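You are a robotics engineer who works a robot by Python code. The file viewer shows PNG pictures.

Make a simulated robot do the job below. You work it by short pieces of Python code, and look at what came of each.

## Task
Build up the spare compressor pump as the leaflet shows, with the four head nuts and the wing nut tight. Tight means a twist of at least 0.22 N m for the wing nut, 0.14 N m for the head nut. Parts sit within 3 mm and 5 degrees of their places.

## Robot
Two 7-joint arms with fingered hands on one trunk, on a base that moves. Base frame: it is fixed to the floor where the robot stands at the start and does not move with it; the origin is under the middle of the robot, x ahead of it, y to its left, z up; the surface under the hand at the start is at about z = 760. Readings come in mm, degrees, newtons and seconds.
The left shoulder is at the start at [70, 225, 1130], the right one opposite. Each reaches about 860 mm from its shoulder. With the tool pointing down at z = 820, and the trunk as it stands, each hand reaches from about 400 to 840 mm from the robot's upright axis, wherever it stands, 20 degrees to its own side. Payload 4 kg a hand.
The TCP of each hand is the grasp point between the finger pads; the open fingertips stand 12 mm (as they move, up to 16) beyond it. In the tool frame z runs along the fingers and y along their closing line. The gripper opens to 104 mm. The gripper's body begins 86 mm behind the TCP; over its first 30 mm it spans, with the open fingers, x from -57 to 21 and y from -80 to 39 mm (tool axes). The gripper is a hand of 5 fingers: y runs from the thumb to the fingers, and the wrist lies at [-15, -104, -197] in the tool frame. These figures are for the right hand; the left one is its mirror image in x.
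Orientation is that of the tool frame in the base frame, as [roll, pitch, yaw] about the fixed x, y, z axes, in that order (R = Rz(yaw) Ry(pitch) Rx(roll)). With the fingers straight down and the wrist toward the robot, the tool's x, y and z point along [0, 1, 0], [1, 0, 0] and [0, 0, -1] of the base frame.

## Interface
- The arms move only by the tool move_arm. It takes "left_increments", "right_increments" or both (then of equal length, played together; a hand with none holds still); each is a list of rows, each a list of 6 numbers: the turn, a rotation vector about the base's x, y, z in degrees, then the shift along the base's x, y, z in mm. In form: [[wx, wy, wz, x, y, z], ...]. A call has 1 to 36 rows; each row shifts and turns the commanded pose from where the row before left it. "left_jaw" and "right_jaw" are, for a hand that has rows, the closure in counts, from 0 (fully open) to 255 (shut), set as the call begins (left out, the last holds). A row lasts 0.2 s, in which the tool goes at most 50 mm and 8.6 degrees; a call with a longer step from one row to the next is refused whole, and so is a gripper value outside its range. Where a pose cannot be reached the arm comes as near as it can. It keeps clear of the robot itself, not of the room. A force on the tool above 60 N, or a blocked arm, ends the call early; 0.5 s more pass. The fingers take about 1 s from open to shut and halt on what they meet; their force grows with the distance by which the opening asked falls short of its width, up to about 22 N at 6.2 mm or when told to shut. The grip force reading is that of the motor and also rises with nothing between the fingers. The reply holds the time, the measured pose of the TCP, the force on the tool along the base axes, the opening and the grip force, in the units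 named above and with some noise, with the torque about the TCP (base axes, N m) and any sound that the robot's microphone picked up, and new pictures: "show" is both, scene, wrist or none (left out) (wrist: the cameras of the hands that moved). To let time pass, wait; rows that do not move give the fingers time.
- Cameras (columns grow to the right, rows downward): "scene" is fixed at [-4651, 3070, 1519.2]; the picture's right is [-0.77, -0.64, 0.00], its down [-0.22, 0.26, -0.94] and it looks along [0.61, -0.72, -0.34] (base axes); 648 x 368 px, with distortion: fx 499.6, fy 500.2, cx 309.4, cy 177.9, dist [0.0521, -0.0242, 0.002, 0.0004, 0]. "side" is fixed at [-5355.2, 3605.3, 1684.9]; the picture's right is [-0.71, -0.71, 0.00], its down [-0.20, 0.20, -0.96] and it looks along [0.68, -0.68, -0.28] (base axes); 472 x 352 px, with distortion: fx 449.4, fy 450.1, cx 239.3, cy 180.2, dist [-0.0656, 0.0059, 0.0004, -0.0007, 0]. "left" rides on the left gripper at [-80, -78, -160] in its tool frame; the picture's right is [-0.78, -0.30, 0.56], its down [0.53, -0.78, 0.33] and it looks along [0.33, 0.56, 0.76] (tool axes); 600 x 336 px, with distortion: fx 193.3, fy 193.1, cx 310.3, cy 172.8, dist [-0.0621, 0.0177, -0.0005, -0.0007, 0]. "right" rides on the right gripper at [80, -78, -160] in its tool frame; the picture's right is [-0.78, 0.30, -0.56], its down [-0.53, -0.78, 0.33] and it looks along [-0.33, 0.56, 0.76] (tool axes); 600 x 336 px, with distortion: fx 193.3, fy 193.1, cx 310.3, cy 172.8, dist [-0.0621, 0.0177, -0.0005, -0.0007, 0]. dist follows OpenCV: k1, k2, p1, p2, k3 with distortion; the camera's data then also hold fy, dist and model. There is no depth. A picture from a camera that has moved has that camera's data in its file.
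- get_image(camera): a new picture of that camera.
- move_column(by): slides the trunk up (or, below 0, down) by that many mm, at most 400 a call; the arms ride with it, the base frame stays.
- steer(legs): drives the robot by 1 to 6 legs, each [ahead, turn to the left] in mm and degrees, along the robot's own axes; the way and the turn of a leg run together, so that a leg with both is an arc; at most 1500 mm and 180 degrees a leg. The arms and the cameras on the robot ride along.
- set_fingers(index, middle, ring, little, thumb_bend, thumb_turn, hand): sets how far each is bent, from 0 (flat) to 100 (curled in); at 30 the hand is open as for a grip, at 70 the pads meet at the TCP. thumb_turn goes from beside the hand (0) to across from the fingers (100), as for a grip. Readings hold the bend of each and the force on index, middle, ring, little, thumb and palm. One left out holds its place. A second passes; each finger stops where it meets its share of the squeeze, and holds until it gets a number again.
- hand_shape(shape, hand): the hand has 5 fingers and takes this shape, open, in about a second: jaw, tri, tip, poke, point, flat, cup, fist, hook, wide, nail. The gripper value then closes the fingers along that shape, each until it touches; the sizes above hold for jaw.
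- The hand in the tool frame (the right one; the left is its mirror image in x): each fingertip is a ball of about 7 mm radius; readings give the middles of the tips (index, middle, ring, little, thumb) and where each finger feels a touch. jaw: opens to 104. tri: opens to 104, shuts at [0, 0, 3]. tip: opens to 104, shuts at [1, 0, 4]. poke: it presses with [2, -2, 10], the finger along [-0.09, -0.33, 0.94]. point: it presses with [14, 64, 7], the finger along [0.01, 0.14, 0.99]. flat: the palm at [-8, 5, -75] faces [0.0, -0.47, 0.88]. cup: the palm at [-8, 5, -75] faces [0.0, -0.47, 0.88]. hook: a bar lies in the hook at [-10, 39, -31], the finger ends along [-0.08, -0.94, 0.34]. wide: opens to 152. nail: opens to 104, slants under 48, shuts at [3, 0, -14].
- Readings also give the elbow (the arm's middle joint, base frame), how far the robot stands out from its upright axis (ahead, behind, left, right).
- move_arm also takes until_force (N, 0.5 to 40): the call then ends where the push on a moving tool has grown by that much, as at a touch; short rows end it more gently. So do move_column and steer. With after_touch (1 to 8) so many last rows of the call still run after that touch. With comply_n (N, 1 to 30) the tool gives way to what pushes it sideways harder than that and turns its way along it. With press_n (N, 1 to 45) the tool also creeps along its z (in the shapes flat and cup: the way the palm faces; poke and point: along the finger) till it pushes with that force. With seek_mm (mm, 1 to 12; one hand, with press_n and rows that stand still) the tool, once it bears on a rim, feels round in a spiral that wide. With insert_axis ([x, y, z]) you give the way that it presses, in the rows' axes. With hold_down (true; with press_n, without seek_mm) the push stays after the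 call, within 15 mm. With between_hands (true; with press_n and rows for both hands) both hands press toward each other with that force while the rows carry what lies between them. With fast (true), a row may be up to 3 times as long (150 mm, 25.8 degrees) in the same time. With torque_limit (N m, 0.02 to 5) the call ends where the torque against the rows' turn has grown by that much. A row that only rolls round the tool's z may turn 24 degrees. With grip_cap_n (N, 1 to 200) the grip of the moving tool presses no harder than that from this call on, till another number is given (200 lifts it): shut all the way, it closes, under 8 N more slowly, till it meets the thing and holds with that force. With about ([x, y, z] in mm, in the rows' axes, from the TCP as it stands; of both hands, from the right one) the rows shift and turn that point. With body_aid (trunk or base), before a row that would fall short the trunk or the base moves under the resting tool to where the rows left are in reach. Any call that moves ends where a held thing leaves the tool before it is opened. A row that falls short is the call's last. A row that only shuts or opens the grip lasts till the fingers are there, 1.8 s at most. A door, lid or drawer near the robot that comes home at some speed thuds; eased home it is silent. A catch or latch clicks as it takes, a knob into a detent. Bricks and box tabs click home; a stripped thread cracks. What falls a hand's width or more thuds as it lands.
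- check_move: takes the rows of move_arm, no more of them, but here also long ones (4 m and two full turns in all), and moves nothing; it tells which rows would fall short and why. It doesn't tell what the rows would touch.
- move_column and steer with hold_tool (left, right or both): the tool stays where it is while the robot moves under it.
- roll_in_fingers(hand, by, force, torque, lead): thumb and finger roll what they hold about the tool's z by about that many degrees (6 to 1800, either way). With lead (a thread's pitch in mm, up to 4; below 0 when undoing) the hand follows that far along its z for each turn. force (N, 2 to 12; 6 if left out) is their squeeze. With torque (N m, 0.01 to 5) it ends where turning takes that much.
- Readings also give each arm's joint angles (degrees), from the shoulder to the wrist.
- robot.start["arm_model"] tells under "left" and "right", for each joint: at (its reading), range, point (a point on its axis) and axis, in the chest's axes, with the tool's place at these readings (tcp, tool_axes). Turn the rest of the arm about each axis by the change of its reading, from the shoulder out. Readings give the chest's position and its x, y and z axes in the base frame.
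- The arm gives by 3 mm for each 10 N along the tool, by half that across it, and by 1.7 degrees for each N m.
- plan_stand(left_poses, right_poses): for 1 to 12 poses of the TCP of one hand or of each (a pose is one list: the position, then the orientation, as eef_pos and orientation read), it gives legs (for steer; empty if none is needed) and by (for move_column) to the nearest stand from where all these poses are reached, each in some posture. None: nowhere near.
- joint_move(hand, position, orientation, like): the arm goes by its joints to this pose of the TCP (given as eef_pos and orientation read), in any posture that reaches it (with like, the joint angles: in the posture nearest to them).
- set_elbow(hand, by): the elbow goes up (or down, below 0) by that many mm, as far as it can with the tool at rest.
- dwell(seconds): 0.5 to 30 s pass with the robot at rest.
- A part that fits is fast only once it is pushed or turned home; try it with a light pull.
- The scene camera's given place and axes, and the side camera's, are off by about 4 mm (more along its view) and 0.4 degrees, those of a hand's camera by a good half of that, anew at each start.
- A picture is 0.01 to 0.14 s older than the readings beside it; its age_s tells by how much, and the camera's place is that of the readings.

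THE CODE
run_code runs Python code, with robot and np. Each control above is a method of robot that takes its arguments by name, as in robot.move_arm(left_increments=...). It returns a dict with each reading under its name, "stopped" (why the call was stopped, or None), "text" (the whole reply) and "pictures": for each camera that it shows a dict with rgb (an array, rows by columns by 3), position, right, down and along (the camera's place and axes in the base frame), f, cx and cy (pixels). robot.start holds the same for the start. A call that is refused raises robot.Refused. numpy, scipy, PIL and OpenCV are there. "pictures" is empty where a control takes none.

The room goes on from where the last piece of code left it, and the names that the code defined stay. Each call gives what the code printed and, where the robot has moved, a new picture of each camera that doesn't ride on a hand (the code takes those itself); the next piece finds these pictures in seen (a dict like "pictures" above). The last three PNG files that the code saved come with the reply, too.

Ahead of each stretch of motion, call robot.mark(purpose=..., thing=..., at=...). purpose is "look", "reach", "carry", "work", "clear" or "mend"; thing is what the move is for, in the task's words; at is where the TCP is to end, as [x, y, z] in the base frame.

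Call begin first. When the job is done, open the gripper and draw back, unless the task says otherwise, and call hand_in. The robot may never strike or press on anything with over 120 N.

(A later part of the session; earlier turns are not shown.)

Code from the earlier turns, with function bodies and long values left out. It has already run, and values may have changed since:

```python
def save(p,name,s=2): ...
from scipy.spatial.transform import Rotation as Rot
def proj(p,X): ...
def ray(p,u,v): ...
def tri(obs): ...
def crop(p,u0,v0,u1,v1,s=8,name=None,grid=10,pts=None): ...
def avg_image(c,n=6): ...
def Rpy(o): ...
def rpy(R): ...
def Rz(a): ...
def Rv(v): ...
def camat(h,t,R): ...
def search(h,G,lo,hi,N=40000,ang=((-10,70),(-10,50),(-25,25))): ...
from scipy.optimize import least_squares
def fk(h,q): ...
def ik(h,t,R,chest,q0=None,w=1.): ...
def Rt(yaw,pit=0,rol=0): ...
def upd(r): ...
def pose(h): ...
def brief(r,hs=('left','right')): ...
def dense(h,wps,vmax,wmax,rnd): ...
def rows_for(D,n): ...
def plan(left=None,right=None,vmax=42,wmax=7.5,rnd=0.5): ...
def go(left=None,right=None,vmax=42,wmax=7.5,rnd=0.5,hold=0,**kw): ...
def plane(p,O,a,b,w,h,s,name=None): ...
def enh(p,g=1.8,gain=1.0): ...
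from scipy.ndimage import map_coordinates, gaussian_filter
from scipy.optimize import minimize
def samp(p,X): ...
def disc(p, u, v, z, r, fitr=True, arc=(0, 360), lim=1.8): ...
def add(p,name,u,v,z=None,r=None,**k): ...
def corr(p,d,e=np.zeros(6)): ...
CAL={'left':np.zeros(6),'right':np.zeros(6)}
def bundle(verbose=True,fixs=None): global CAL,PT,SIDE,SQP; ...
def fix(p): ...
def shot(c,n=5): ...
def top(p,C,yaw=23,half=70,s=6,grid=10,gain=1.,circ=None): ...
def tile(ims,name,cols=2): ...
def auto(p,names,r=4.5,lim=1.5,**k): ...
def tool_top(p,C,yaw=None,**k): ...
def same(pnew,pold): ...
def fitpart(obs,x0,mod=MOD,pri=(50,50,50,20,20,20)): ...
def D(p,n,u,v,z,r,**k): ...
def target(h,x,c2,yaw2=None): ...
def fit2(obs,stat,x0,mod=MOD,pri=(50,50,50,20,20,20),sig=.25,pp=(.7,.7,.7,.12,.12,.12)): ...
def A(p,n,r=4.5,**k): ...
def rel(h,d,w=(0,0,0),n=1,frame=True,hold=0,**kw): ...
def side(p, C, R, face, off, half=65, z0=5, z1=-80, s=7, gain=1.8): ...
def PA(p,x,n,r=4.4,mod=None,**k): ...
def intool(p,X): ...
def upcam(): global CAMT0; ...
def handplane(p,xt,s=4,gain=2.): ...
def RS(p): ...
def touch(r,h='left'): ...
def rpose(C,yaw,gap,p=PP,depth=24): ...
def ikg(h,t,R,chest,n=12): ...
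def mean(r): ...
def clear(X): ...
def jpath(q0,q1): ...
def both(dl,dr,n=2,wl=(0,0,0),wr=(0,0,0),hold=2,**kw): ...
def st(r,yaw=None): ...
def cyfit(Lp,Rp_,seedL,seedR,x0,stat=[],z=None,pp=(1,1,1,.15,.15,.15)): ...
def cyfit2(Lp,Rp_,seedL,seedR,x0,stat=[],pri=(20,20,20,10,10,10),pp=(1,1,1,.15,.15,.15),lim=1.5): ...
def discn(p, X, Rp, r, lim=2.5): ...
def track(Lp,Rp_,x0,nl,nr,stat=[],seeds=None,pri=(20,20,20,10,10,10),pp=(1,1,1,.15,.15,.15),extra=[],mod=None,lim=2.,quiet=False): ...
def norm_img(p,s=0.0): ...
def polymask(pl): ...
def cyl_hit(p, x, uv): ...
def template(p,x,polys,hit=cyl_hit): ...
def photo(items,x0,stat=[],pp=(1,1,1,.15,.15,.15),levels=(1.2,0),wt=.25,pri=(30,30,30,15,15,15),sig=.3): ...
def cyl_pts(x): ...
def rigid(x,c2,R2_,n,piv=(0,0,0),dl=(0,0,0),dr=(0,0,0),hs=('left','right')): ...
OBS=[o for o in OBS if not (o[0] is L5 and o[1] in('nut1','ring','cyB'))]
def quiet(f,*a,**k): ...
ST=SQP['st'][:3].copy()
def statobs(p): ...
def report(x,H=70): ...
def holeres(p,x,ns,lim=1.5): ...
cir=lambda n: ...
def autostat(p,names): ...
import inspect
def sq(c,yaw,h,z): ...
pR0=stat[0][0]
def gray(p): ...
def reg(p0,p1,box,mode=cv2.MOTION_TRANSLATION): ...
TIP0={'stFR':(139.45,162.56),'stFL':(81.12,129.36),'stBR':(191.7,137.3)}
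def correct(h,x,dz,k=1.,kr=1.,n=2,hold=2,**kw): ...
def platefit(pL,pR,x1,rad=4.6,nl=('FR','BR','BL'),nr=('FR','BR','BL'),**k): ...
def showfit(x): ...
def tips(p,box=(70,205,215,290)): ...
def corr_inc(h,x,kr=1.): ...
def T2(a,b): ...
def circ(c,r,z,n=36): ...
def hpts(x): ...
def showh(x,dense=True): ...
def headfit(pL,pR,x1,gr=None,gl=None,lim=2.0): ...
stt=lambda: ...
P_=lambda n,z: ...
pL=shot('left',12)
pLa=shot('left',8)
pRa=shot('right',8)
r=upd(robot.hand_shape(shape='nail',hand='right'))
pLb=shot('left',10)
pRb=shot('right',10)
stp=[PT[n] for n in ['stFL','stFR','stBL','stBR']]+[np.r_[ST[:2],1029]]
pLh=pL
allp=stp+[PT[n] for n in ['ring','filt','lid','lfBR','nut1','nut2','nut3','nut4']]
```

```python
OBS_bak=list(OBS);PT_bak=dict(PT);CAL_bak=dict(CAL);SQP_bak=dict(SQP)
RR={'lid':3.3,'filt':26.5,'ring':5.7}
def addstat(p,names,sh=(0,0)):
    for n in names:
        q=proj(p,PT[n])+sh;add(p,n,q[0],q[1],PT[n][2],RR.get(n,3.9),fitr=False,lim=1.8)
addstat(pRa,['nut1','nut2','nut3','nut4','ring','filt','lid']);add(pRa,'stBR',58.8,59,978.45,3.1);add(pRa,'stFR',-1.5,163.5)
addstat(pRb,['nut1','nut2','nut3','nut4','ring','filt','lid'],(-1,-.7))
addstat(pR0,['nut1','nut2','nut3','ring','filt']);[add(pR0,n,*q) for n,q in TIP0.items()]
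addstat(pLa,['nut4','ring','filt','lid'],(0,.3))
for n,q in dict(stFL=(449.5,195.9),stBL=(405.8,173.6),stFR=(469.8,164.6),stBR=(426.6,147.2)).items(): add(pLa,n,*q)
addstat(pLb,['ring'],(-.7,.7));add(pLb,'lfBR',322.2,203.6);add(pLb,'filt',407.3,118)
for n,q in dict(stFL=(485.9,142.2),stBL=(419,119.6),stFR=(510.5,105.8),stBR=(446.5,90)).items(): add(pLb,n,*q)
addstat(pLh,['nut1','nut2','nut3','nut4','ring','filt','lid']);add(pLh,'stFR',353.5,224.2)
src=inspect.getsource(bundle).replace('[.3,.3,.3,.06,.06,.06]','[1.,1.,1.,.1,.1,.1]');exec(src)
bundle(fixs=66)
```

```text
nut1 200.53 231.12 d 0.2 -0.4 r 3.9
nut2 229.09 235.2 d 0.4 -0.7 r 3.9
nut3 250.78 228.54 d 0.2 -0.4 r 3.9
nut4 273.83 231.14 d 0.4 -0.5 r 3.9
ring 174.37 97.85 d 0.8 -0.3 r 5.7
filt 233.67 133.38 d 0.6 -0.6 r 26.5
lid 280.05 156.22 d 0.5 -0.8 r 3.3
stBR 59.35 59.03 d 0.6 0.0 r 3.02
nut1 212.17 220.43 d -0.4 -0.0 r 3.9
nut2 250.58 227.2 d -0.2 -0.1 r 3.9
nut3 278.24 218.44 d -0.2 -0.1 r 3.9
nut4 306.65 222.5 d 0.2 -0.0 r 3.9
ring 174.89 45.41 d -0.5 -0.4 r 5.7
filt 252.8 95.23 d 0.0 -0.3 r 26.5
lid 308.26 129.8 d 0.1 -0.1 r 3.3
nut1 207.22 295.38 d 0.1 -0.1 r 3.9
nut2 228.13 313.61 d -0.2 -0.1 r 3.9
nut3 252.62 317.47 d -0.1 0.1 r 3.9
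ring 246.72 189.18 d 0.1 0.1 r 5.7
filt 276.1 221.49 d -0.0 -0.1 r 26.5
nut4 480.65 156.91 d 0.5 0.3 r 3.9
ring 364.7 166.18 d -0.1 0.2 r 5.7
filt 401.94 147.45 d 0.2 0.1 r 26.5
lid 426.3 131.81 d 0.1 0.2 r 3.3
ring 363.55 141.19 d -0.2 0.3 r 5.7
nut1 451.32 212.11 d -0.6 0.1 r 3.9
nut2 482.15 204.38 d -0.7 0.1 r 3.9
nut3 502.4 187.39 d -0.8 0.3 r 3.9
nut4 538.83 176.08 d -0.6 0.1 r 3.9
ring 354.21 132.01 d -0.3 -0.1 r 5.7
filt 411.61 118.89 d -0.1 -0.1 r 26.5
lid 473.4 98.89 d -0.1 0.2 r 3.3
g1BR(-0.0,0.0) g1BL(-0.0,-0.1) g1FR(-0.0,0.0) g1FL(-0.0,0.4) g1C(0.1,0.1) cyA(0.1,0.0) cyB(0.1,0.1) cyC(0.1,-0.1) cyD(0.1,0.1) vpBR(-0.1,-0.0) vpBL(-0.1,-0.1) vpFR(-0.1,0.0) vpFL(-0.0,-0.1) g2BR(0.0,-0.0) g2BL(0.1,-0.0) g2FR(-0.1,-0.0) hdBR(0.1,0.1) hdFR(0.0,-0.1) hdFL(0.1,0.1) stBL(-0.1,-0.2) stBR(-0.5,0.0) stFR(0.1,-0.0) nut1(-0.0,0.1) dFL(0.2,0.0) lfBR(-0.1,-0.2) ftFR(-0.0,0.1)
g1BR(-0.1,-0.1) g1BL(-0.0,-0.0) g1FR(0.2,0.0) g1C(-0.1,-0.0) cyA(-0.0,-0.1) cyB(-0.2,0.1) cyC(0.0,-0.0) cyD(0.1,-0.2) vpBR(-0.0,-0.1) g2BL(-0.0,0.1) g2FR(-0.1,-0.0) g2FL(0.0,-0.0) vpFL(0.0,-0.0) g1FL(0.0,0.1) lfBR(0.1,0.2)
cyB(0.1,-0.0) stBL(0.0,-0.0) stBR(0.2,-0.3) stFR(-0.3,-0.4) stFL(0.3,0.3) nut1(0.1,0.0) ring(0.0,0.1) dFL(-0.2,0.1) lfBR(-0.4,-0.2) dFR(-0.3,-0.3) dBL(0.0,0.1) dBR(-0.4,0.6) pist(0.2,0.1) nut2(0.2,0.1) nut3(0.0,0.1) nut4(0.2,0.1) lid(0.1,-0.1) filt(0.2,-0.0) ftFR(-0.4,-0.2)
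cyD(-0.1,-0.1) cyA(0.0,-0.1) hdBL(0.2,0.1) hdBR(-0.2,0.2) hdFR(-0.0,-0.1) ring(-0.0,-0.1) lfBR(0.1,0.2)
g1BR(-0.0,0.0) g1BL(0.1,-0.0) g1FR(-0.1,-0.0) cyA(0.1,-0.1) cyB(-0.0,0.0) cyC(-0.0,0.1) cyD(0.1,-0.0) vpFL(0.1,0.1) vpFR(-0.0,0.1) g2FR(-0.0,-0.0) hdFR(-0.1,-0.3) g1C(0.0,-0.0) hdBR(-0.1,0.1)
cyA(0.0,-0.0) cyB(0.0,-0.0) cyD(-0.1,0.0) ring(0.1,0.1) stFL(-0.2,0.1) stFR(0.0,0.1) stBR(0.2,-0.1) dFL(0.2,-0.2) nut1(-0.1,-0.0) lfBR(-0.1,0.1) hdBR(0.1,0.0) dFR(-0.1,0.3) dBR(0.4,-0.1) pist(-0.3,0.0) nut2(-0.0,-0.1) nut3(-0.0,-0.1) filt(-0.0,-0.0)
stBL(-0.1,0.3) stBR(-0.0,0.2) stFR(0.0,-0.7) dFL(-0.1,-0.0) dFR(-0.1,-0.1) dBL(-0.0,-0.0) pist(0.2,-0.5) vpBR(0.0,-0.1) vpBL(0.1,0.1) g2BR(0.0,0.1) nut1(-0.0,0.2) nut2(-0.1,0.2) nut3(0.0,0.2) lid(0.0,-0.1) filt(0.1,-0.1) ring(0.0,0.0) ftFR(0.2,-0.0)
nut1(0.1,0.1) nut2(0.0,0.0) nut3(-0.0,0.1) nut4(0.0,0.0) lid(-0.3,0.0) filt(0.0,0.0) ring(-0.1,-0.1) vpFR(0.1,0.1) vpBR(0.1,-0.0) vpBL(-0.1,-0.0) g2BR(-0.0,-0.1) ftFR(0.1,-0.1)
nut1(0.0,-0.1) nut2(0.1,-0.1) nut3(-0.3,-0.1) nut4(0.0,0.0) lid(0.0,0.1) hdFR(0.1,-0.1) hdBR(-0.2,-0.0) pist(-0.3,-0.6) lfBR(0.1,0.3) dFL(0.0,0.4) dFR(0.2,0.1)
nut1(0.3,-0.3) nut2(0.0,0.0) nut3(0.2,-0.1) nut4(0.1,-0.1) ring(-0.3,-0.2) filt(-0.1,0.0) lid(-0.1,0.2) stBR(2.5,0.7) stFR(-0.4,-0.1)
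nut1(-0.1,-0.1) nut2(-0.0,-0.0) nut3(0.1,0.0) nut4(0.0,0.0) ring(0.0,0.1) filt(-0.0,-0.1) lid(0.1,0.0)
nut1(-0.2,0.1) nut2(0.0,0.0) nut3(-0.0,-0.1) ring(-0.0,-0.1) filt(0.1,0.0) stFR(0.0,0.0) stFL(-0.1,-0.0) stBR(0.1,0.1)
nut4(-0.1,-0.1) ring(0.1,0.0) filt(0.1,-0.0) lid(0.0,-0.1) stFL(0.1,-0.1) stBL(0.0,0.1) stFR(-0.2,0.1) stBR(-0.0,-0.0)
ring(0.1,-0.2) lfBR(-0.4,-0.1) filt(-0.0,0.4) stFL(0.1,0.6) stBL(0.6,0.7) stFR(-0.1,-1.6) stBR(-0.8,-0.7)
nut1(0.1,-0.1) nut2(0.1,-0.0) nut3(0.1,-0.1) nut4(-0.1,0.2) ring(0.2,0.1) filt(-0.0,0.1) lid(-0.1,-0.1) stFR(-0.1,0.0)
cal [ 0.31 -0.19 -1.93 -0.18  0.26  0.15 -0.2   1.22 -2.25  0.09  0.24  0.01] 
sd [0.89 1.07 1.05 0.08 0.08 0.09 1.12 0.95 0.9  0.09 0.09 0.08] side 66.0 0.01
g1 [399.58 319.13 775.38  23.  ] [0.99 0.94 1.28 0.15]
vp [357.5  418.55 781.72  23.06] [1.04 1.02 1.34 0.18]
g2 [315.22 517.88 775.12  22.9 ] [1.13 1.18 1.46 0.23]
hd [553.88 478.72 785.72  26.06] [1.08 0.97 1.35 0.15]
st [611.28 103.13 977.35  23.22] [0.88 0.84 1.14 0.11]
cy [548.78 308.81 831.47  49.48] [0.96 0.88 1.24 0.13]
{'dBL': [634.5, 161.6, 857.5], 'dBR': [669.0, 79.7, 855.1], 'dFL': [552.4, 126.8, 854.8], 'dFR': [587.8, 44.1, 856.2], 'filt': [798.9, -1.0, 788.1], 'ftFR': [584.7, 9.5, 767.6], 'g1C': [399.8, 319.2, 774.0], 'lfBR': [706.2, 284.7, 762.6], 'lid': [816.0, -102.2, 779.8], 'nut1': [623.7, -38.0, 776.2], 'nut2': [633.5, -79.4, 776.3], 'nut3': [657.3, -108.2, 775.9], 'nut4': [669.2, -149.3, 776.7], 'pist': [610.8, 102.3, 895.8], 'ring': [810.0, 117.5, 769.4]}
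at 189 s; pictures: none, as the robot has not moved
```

```python
ST=SQP['st'][:3].copy()
def resect(p,stat,pp=(1.5,1.5,1.5,.12,.12,.12),sig=.2,verbose=True):
    def f(d):
        c=corr(p,CAL[p['hand']],d)
        r=np.concatenate([(proj(c,PT[n])-[u,v])/sig for _,n,u,v in stat]);r=np.sign(r)*np.sqrt(2*1.5**2*(np.sqrt(1+(r/1.5)**2)-1))
        return np.r_[r,d/pp]
    o=least_squares(f,np.zeros(6));c=corr(p,CAL[p['hand']],o.x)
    for k in ['position','right','down','along']: p[k]=c[k]
    if verbose: print('resect',o.x.round(2).tolist(),' '.join('%s(%.1f,%.1f)'%(s[1],*(proj(p,PT[s[1]])-s[2:])) for s in stat))
    return o.x
def hexfit(p,C,af=13.,a0=0.,zfix=True):
    if 'sp' not in p: disc(p,*proj(p,C),C[2],4)
    def sm(X):
        uv=proj(p,X);return np.stack([map_coordinates(s,[uv[:,1],uv[:,0]],order=3,prefilter=False,mode='nearest') for s in p['sp']],1)
    px=1/np.linalg.norm(proj(p,C+[1,0,0])-proj(p,C))
    def f(x):
        tot=0
        for k in range(6):
            a=np.radians(x[2]+60*k);n=np.array([np.cos(a),np.sin(a),0]);t=np.array([-n[1],n[0],0])
            P=C+[x[0],x[1],0]+n*(af+x[3])/2+np.outer(np.linspace(-2.6,2.6,7),t)
            g=sm(P+n*.7*px)-sm(P-n*.7*px);tot+=np.mean(np.sqrt(np.linalg.norm(g,axis=1)+1))
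        return -tot/6+.3*(x[0]**2+x[1]**2)
    best=min((minimize(f,[0,0,a,0],method='Nelder-Mead',options=dict(initial_simplex=np.array([0,0,a,0])+np.r_[np.zeros((1,4)),np.diag([.4,.4,5,.4])])) for a in (a0-20,a0,a0+20)),key=lambda o:o.fun)
    x=best.x;x[2]=(x[2]-a0+30)%60-30+a0;x[3]+=af;return x
for n in ['nut1','nut2','nut3','nut4']:
    print(n,[hexfit(p,PT[n]).round(1).tolist() for p in (pRb,pRa,pLh)])
print('strip top',[tri([(pRb,*a),(pRa,*b)])[0].round(1) for a,b in [((203.8,201.7),(194.8,217.5)),((200,235.3),(192,241.3))]])
print('pegs',[tri([(pRb,*a),(pRa,*b)])[0].round(1) for a,b in [((221.5,217.5),(207.5,228.7)),((299.5,219.3),(268,228.5))]])
print(intool(pRb,PT['nut3']))
```

```text
nut1 [[-0.1, -0.0, -9.7, 13.3], [-0.4, 0.0, -9.3, 13.5], [-0.1, 0.1, -10.5, 13.7]]
nut2 [[0.0, -0.1, -3.1, 13.2], [-0.1, 0.1, -7.1, 13.5], [-0.1, 0.1, -5.3, 13.6]]
nut3 [[0.0, -0.2, -7.7, 13.4], [-0.2, 0.0, -6.4, 13.7], [0.1, -0.0, -8.6, 13.6]]
nut4 [[-0.0, 0.1, -0.9, 13.6], [-0.1, -0.1, -4.7, 13.8], [0.2, 0.0, -2.3, 13.6]]
strip top [array([638.1, -21. , 774.9]), array([606.1, -34.7, 773.5])]
pegs [array([629.7, -45. , 779.1]), array([ 668.7, -136.8,  777.3])]
(array([-1. , -0.9, 66.9]), array([ 658.3, -107.3,  842.7]), array([[ 0.1,  1. , -0. ],
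       [ 1. , -0.1,  0. ],
       [ 0. , -0. , -1. ]]))
at 189 s; pictures: none, as the robot has not moved
```

```python
def frame(p):
    _,t_,R_=intool(p,np.zeros(3));return t_,R_
def relto(h,p,t2,R2):
    t_,R_=frame(p);return np.r_[Rot.from_matrix(R2@R_.T).as_rotvec(degrees=True),t2-t_]
def smooth(h,inc,n=None,hold=1,**kw):
    inc=np.array(inc,float)
    if n is None: n=int(max(2,np.ceil(max(np.linalg.norm(inc[3:])/22,np.linalg.norm(inc[:3])/4.5))+1))
    s=np.linspace(0,1,n+1);w=np.diff(s*s*(3-2*s))
    r=upd(robot.move_arm(**{h+'_increments':[(inc*k).round(4).tolist() for k in w]+[[0]*6]*hold},**kw));brief(r,[h]);return r
R2=Rt(-7.5);t2=np.r_[PT['nut3'][:2],790]-R2@np.array([2,0,0])
r=smooth('right',relto('right',pRb,t2,R2),n=5,right_jaw=199,grip_cap_n=200)
print(r['right_fingertips'],r['right_bend'])
pR=shot('right',8)
resect(pR,autostat(pR,['nut1','nut2','nut3','filt','lid']))
print(intool(pR,PT['nut3'])[:2])
t_,R_=frame(pR)
crop(enh(pR,1.3),230,150,350,250,10,'a.png',pts=[t_+R_@np.array(f) for f in r['right_fingertips']]+[PT['nut3'],PT['nut4']])
```

```text
t 190.5 stopped None
  right [656.3, -109.2, 792.9] [179.8, 0.1, 82.6] F [0.5, -0.3, 0.1] T [0.0, 0.0, -0.01] w 25.2 g 0.1 ff [0.0, 0.1, 0.0, 0.0, 0.0, 0.0]
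[[2.0, 19.1, -12.2], [-9.3, -3.2, -47.3], [-24.6, -7.5, -54.9], [-37.1, -8.8, -61.4], [2.1, -21.0, -14.7]] [72.0, 93.0, 95.0, 97.0, 50.0, 100.0]
resect [0.5, 0.56, -0.46, 0.01, -0.06, 0.04] nut1(0.1,0.1) nut2(-0.2,-0.1) nut3(0.1,0.1) filt(0.1,-0.2) lid(-0.2,0.1)
(array([ 1.8,  0.3, 14.5]), array([ 656.8, -110. ,  790.3]))
at 190 s; pictures: scene, side, a.png
```

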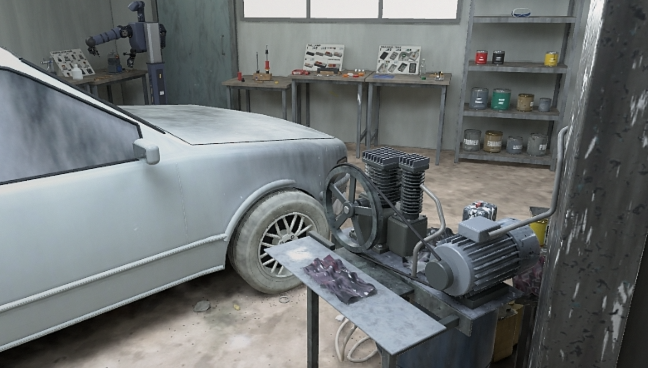

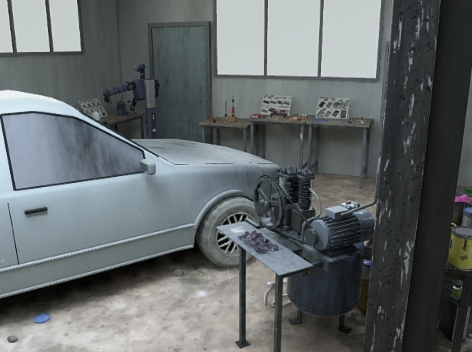

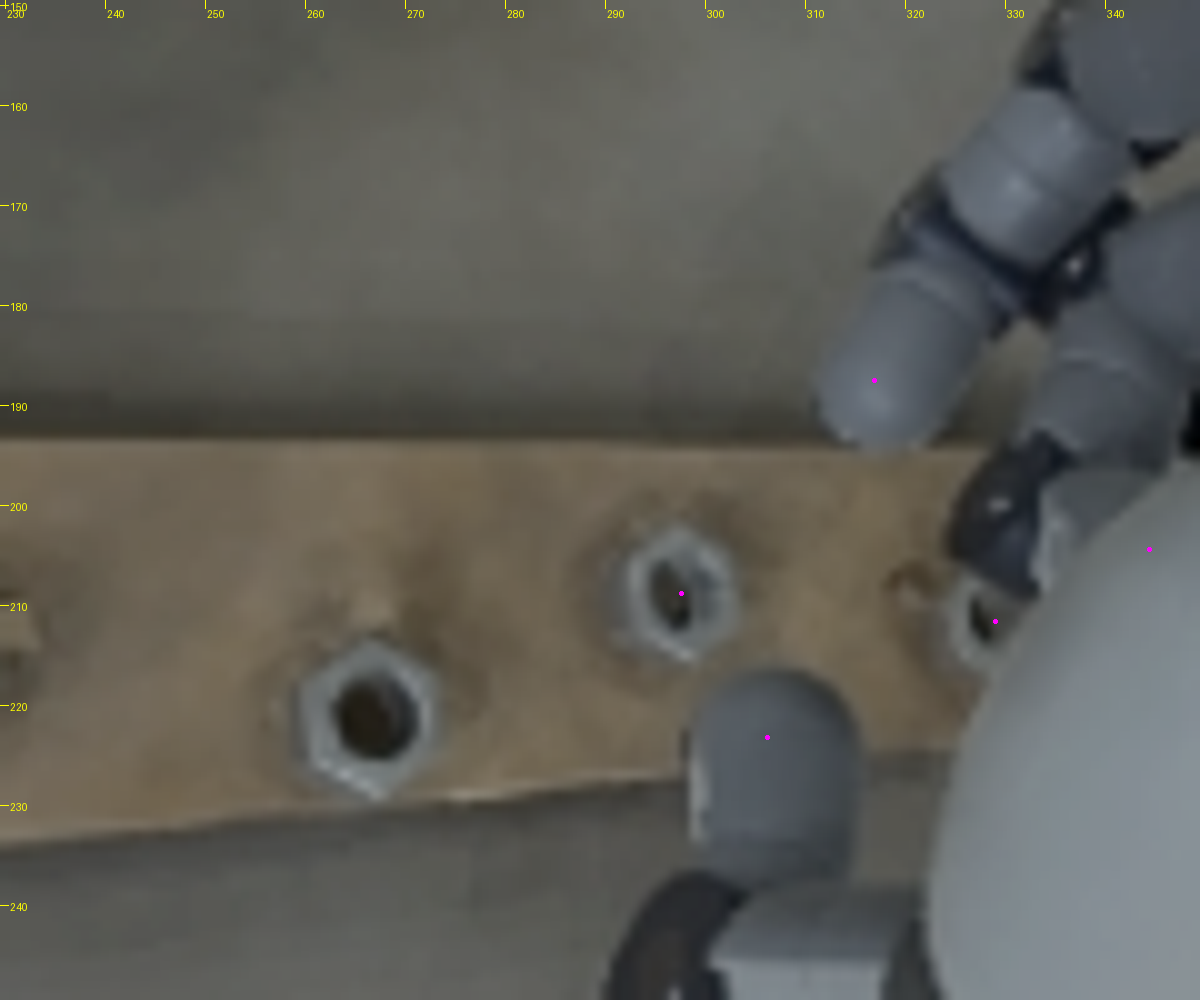

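```python
d=R_@np.array([-0.2,1.2,21.5])
r=smooth('right',np.r_[0,0,0,d],n=3,hold=0,right_jaw=210)
r=upd(robot.move_arm(right_increments=[[0]*6]*4,press_n=3));brief(r,['right']);print(r['right_fingertips'],touch(r,'right'));print(r['text'].split('\n')[-1])
pR=shot('right',8)
resect(pR,autostat(pR,['nut1','nut2','filt','lid']))
print(intool(pR,PT['nut3'])[:2])
t_,R_=frame(pR)
crop(enh(pR,1.3),260,160,350,245,12,'a.png',pts=[t_+R_@np.array(f) for f in r['right_fingertips']]+[PT['nut3'],PT['nut4']])
```

```text
t 191.4 stopped None
  right [657.8, -109.7, 770.4] [179.8, 0.1, 82.6] F [0.2, -0.1, -0.2] T [0.01, 0.0, -0.01] w 17.6 g 0.1 ff [0.1, 0.0, 0.0, 0.0, 0.0, 0.0]
t 192.7 stopped None
  right [657.7, -108.5, 765.6] [179.8, 0.1, 82.6] F [0.9, 0.1, -0.7] T [0.01, 0.02, 0.05] w 17.6 g 0.0 ff [0.1, 0.1, 0.0, 0.0, 0.0, 0.0]
[[3.3, 16.0, -13.1], [-9.3, -3.2, -47.3], [-24.6, -7.5, -54.9], [-36.7, -8.4, -62.3], [2.2, -17.5, -15.5]] []
chest axes: [[1.0, 0.0001, -0.0001], [-0.0001, 1.0, -0.0001], [0.0001, 0.0001, 1.0]]
resect [1.32, 0.16, 0.24, -0.06, 0.01, 0.05] nut1(-0.1,-0.0) nut2(0.1,0.0) filt(0.1,-0.0) lid(-0.1,0.1)
(array([  2.5,  -0.7, -12.2]), array([ 657.7, -110.9,  763.7]))
at 193 s; pictures: scene, side, a.png
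```

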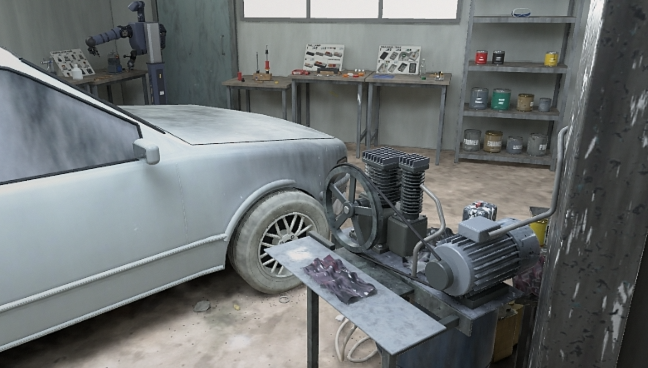

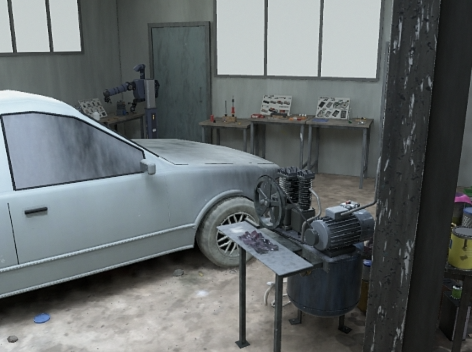

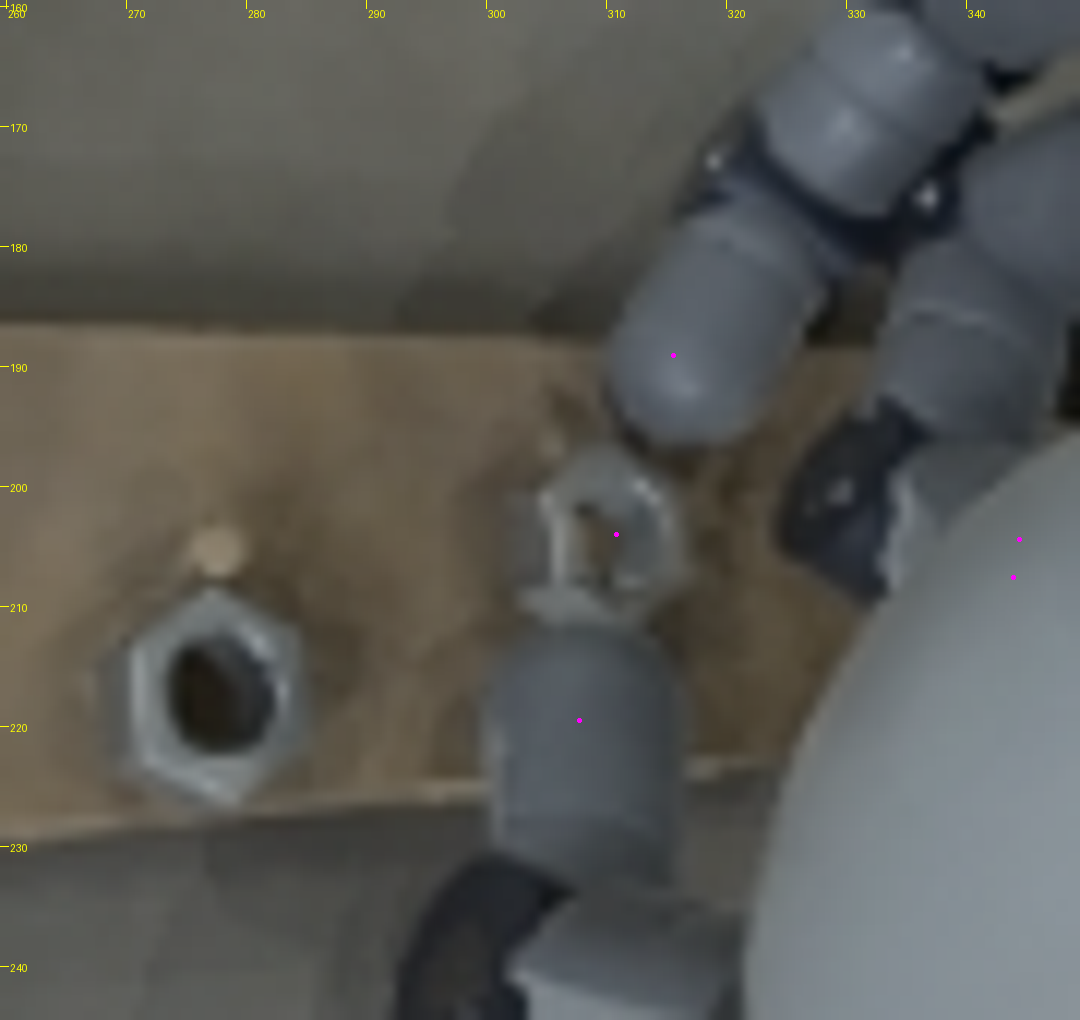

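```python
r=upd(robot.move_arm(right_increments=[[0]*6]*4,press_n=3));brief(r,['right']);print(r['right_fingertips'],touch(r,'right'));mean(r)
pR=shot('right',8)
resect(pR,autostat(pR,['nut1','nut2','filt','lid']))
print(intool(pR,PT['nut3'])[:2])
t_,R_=frame(pR)
crop(enh(pR,1.3),260,160,350,245,12,'a.png',pts=[t_+R_@np.array(f) for f in r['right_fingertips']]+[PT['nut3'],PT['nut4']])
```

```text
t 193.7 stopped None
  right [657.2, -109.9, 761.8] [179.7, 0.1, 82.6] F [-0.4, -0.6, 3.1] T [0.04, -0.03, -0.01] w 18.0 g 0.1 ff [2.1, 0.0, 0.1, 0.1, 1.0, 0.1]
[[2.8, 15.9, -14.4], [-9.3, -3.2, -47.3], [-24.6, -7.5, -54.9], [-36.7, -8.4, -62.3], [2.2, -17.5, -15.5]] ['right_touch: [[6.1, 13.5, -6.9], -, -, -, [2.4, -16.8, -6.8]]']
['left_mean force: [-0.05, 0.07, 0.06]', 'right_mean force: [0.06, -0.68, 0.65]']
resect [1.16, 0.0, -0.03, 0.04, -0.02, -0.04] nut1(0.1,-0.0) nut2(-0.1,0.0) filt(-0.1,-0.1) lid(0.0,0.1)
(array([  2. ,  -1.3, -14.6]), array([ 658.4, -110.4,  761.3]))
at 194 s; pictures: scene, side, a.png
```

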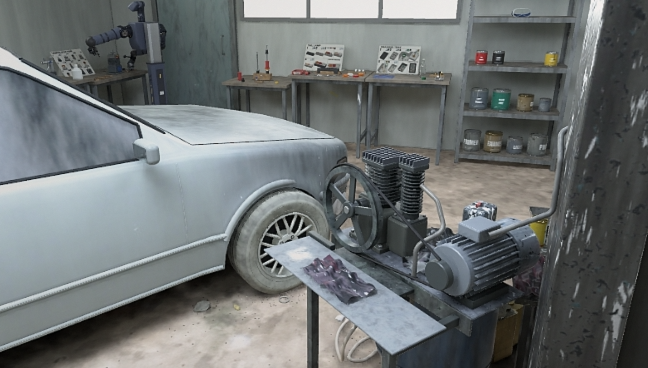

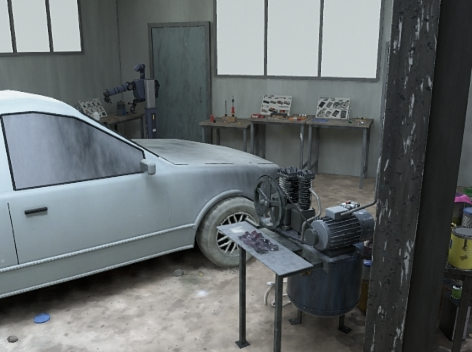

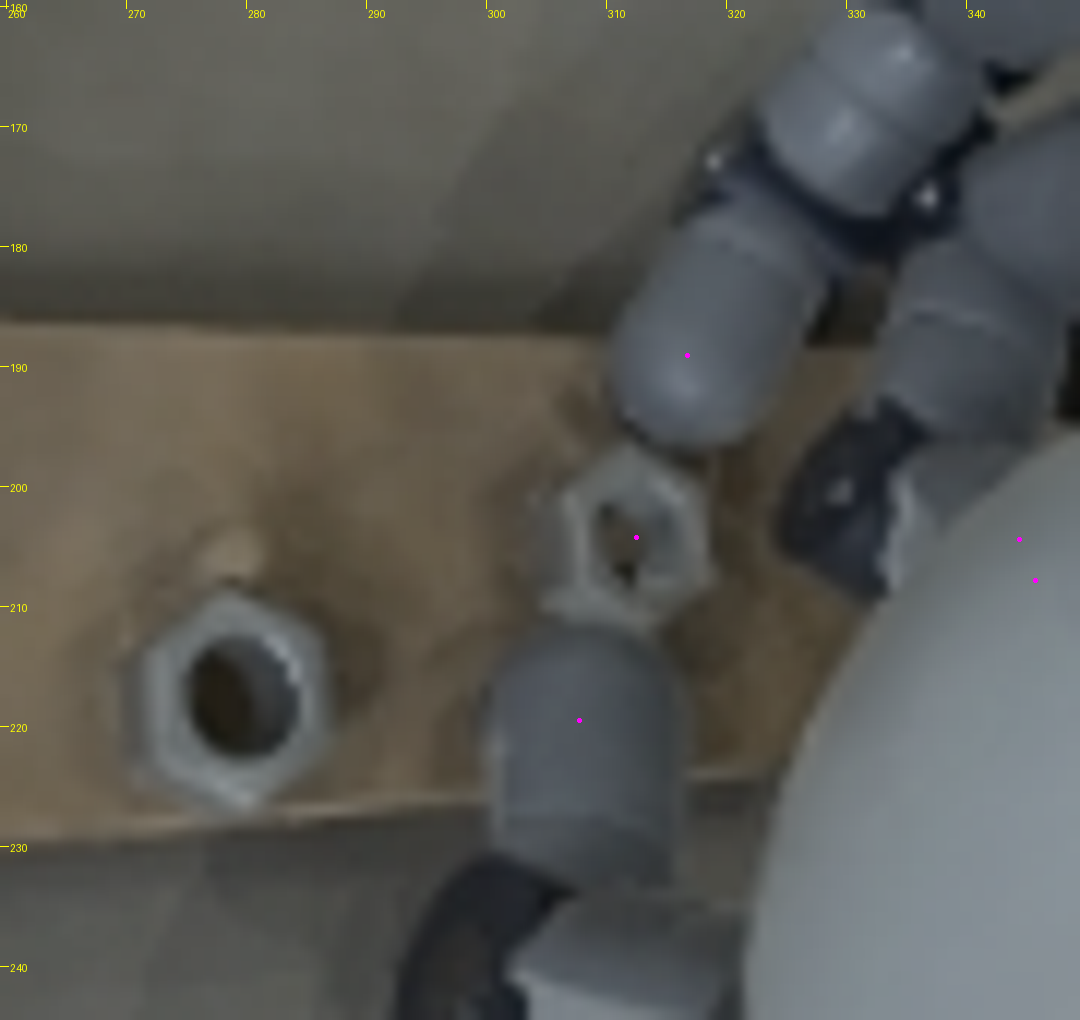

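```python
r=upd(robot.move_arm(right_increments=[[0]*6]*2,press_n=3,right_jaw=255,grip_cap_n=5));brief(r,['right']);print(r['right_fingertips'],touch(r,'right'))
pRg=shot('right',4)
robot.mark(purpose="carry",thing="head nut",at=[float(PT['stFR'][0]),float(PT['stFR'][1]),972])
r=upd(robot.move_arm(right_increments=[[0,0,0,0,0,8]]*4));brief(r,['right']);print(r['right_fingertips'],touch(r,'right'))
pR=shot('right',8)
tile([crop(enh(pRg,1.3),285,175,340,235,12),crop(enh(pR,1.3),285,175,340,235,12)],'a.png')
```

```text
t 194.6 stopped None
  right [658.1, -109.3, 761.7] [179.7, 0.1, 82.6] F [1.0, -1.3, 2.6] T [0.03, -0.04, 0.04] w 11.4 g 4.9 ff [4.9, 0.0, 0.1, 0.0, 2.4, 0.1]
[[5.0, 10.9, -15.2], [-8.5, -3.6, -50.1], [-24.9, -7.6, -56.7], [-36.1, -8.0, -63.7], [3.3, -14.3, -16.2]] ['right_touch: [[4.3, 9.6, -10.0], -, -, -, [2.6, -6.8, -13.9]]']
t 195.9 stopped None
  right [657.7, -109.7, 793.8] [179.8, 0.1, 82.6] F [0.0, 0.3, -0.2] T [-0.03, 0.0, 0.0] w 8.3 g 5.4 ff [4.5, 0.0, 0.1, 0.0, 4.4, 0.1]
[[3.2, 10.9, -13.2], [-9.6, -3.3, -57.4], [-25.3, -5.6, -64.9], [-37.1, -5.5, -68.6], [2.8, -12.7, -14.6]] ['right_touch: [[2.0, 5.7, -11.6], -, -, -, [1.0, -6.7, -11.0]]']
at 196 s; pictures: scene, side, a.png
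```

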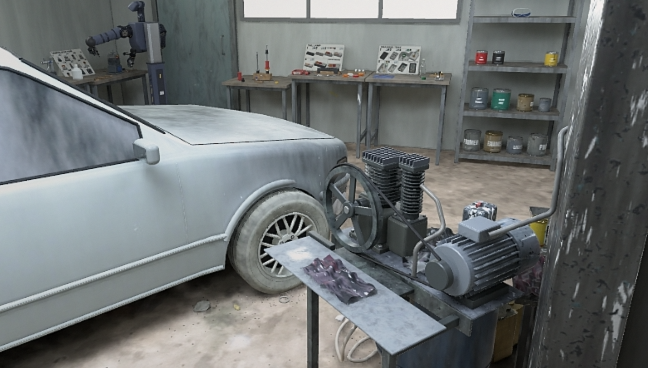

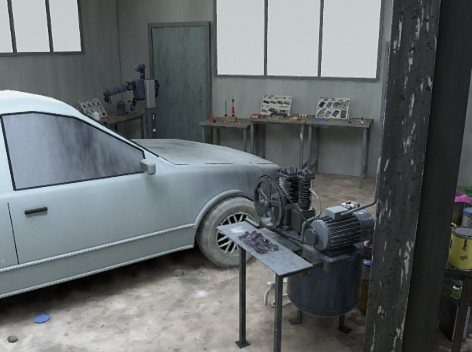

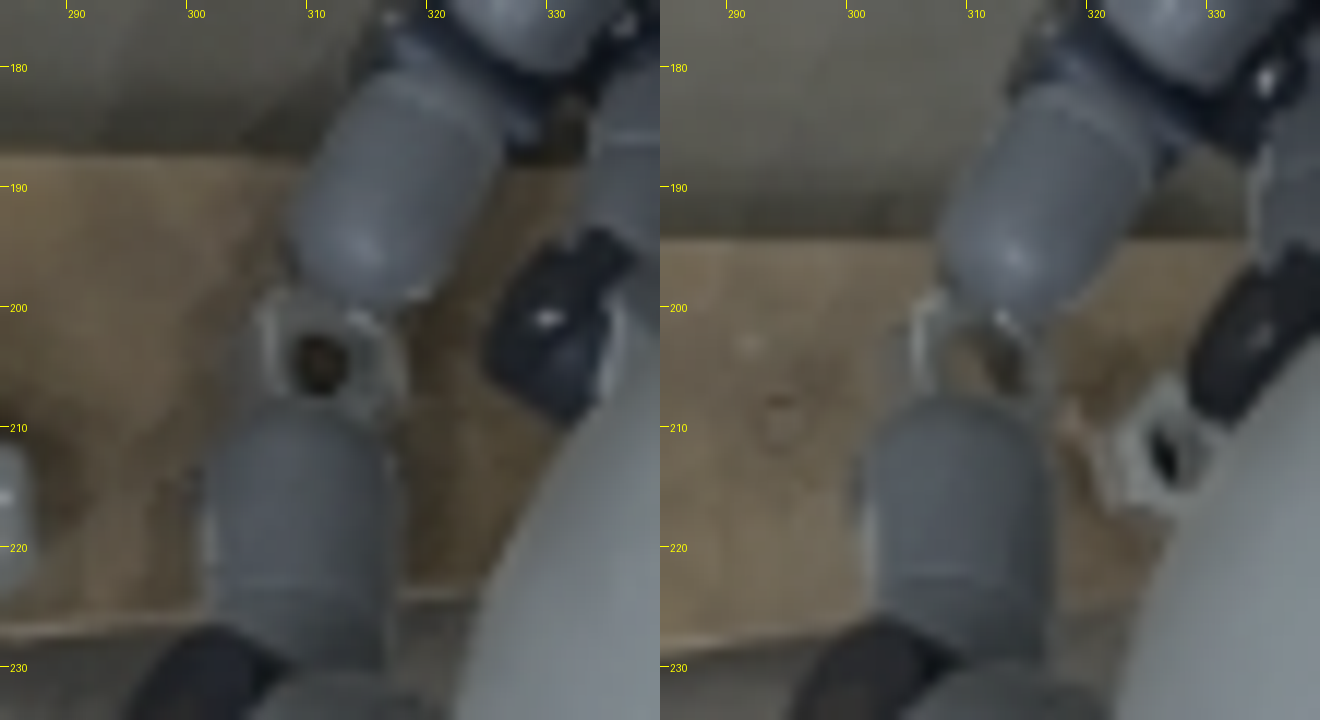

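```python
def tool_px(p,u,v,zt):
    c,M=CAMT0[p['hand']];t_,R_=frame(p);d=R_.T@ray(p,u,v);o=R_.T@(p['position']-t_)
    return o+d*(zt-o[2])/d[2]
print(tool_px(pRg,312.3,204.6,-14.8),tool_px(pR,311,204.7,-14.8))
NT={'right':np.array([2.5,-0.7,-7.0])}
t,R=pose('right');R1=Rt(-12)
tg=PT['stFR']+[0,0,7]-R1@NT['right']
wp=[(t+[0,0,60],R),(np.array([640,-70,985]),Rt(-9)),(tg+[8,-35,22],R1),(tg+[0,0,12],R1),(tg,R1)]
c=robot.check_move(**plan(None,wp));print(c['text'].split('\n')[0])
if 'every row' in c['text']:
    r=go(None,wp,vmax=38,hold=1);print(r['right_fingertips'],touch(r,'right'),r["right joints allow a turn about the tool's z of"])
    pR=shot('right',8);pL=shot('left',8);save(pR,'R.png')
    t_,R_=frame(pR)
    tile([crop(enh(pR,1.3),275,170,345,240,11,pts=[PT['stFR'],PT['stFR']-[0,0,13]]),crop(enh(pL,1.3),470,60,560,130,11,pts=[PT['stFR']])],'a.png')
```

```text
[  2.3  -1.8 -14.8] [  3.6  -2.6 -14.8]
every row is in reach
t 198.8 stopped None
  right [593.6, 56.9, 977.4] [180.0, -0.2, 78.1] F [-0.1, 0.2, 1.4] T [-0.01, 0.02, 0.01] w 8.3 g 4.9 ff [4.3, 0.0, 0.0, 0.0, 4.3, 0.1]
[[3.2, 10.9, -13.2], [-9.6, -3.3, -57.4], [-25.3, -5.6, -64.9], [-37.1, -5.5, -68.6], [2.8, -12.7, -14.6]] ['right_touch: [[2.3, 6.5, -11.6], -, -, -, [1.7, -6.8, -10.8]]'] [90.0, -240.0]
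at 199 s; pictures: scene, side, R.png, a.png
```

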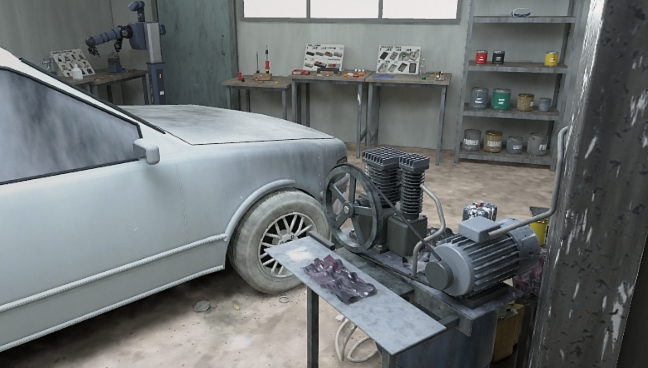

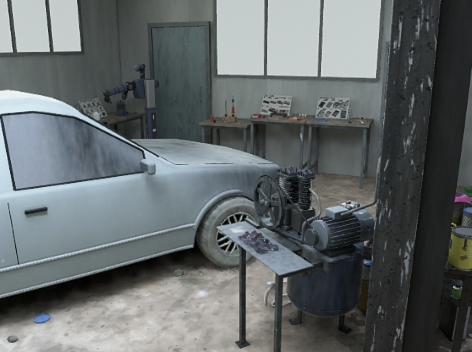

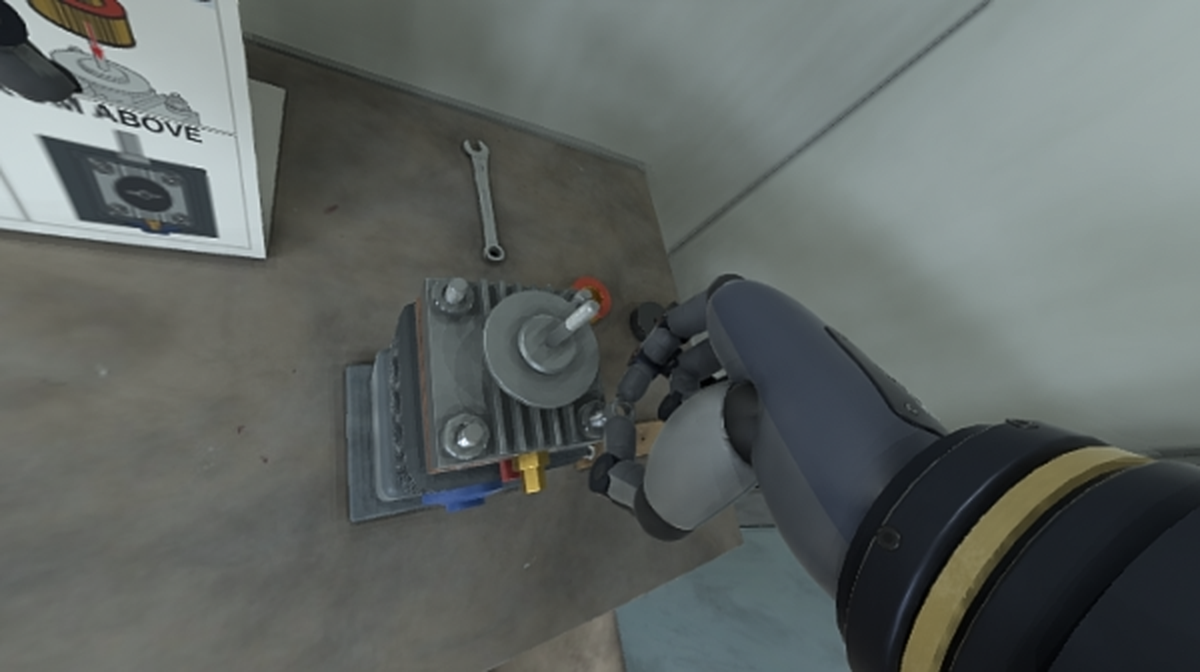

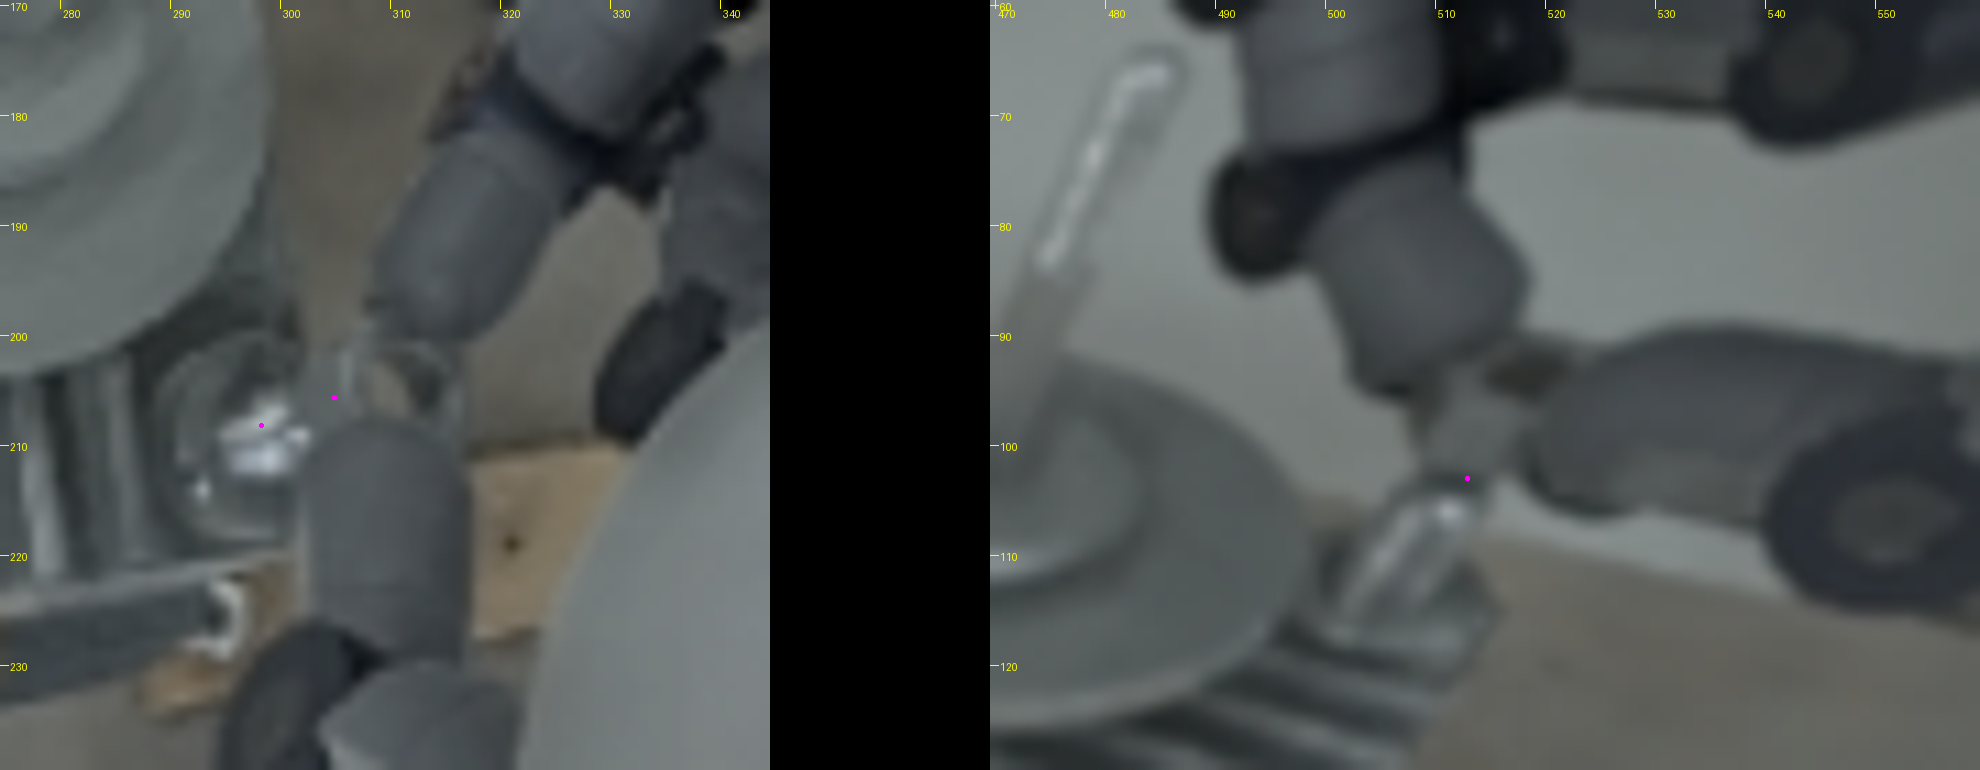

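```python
pR=shot('right',14);pL=shot('left',14)
PT['cst']=np.r_[ST[:2],1028]
stp=[PT[n] for n in ['stFL','stFR','stBL','stBR','cst','ring']]
crop(enh(pR,1.3),210,115,330,240,9,'a.png',pts=stp)
crop(enh(pL,1.6,1.1),495,80,540,122,24,'b.png',pts=stp)
crop(enh(pR,1.6,1.1),285,190,325,222,26,'c.png',pts=stp)
```

```text
at 199 s; pictures: a.png, b.png, c.png
```

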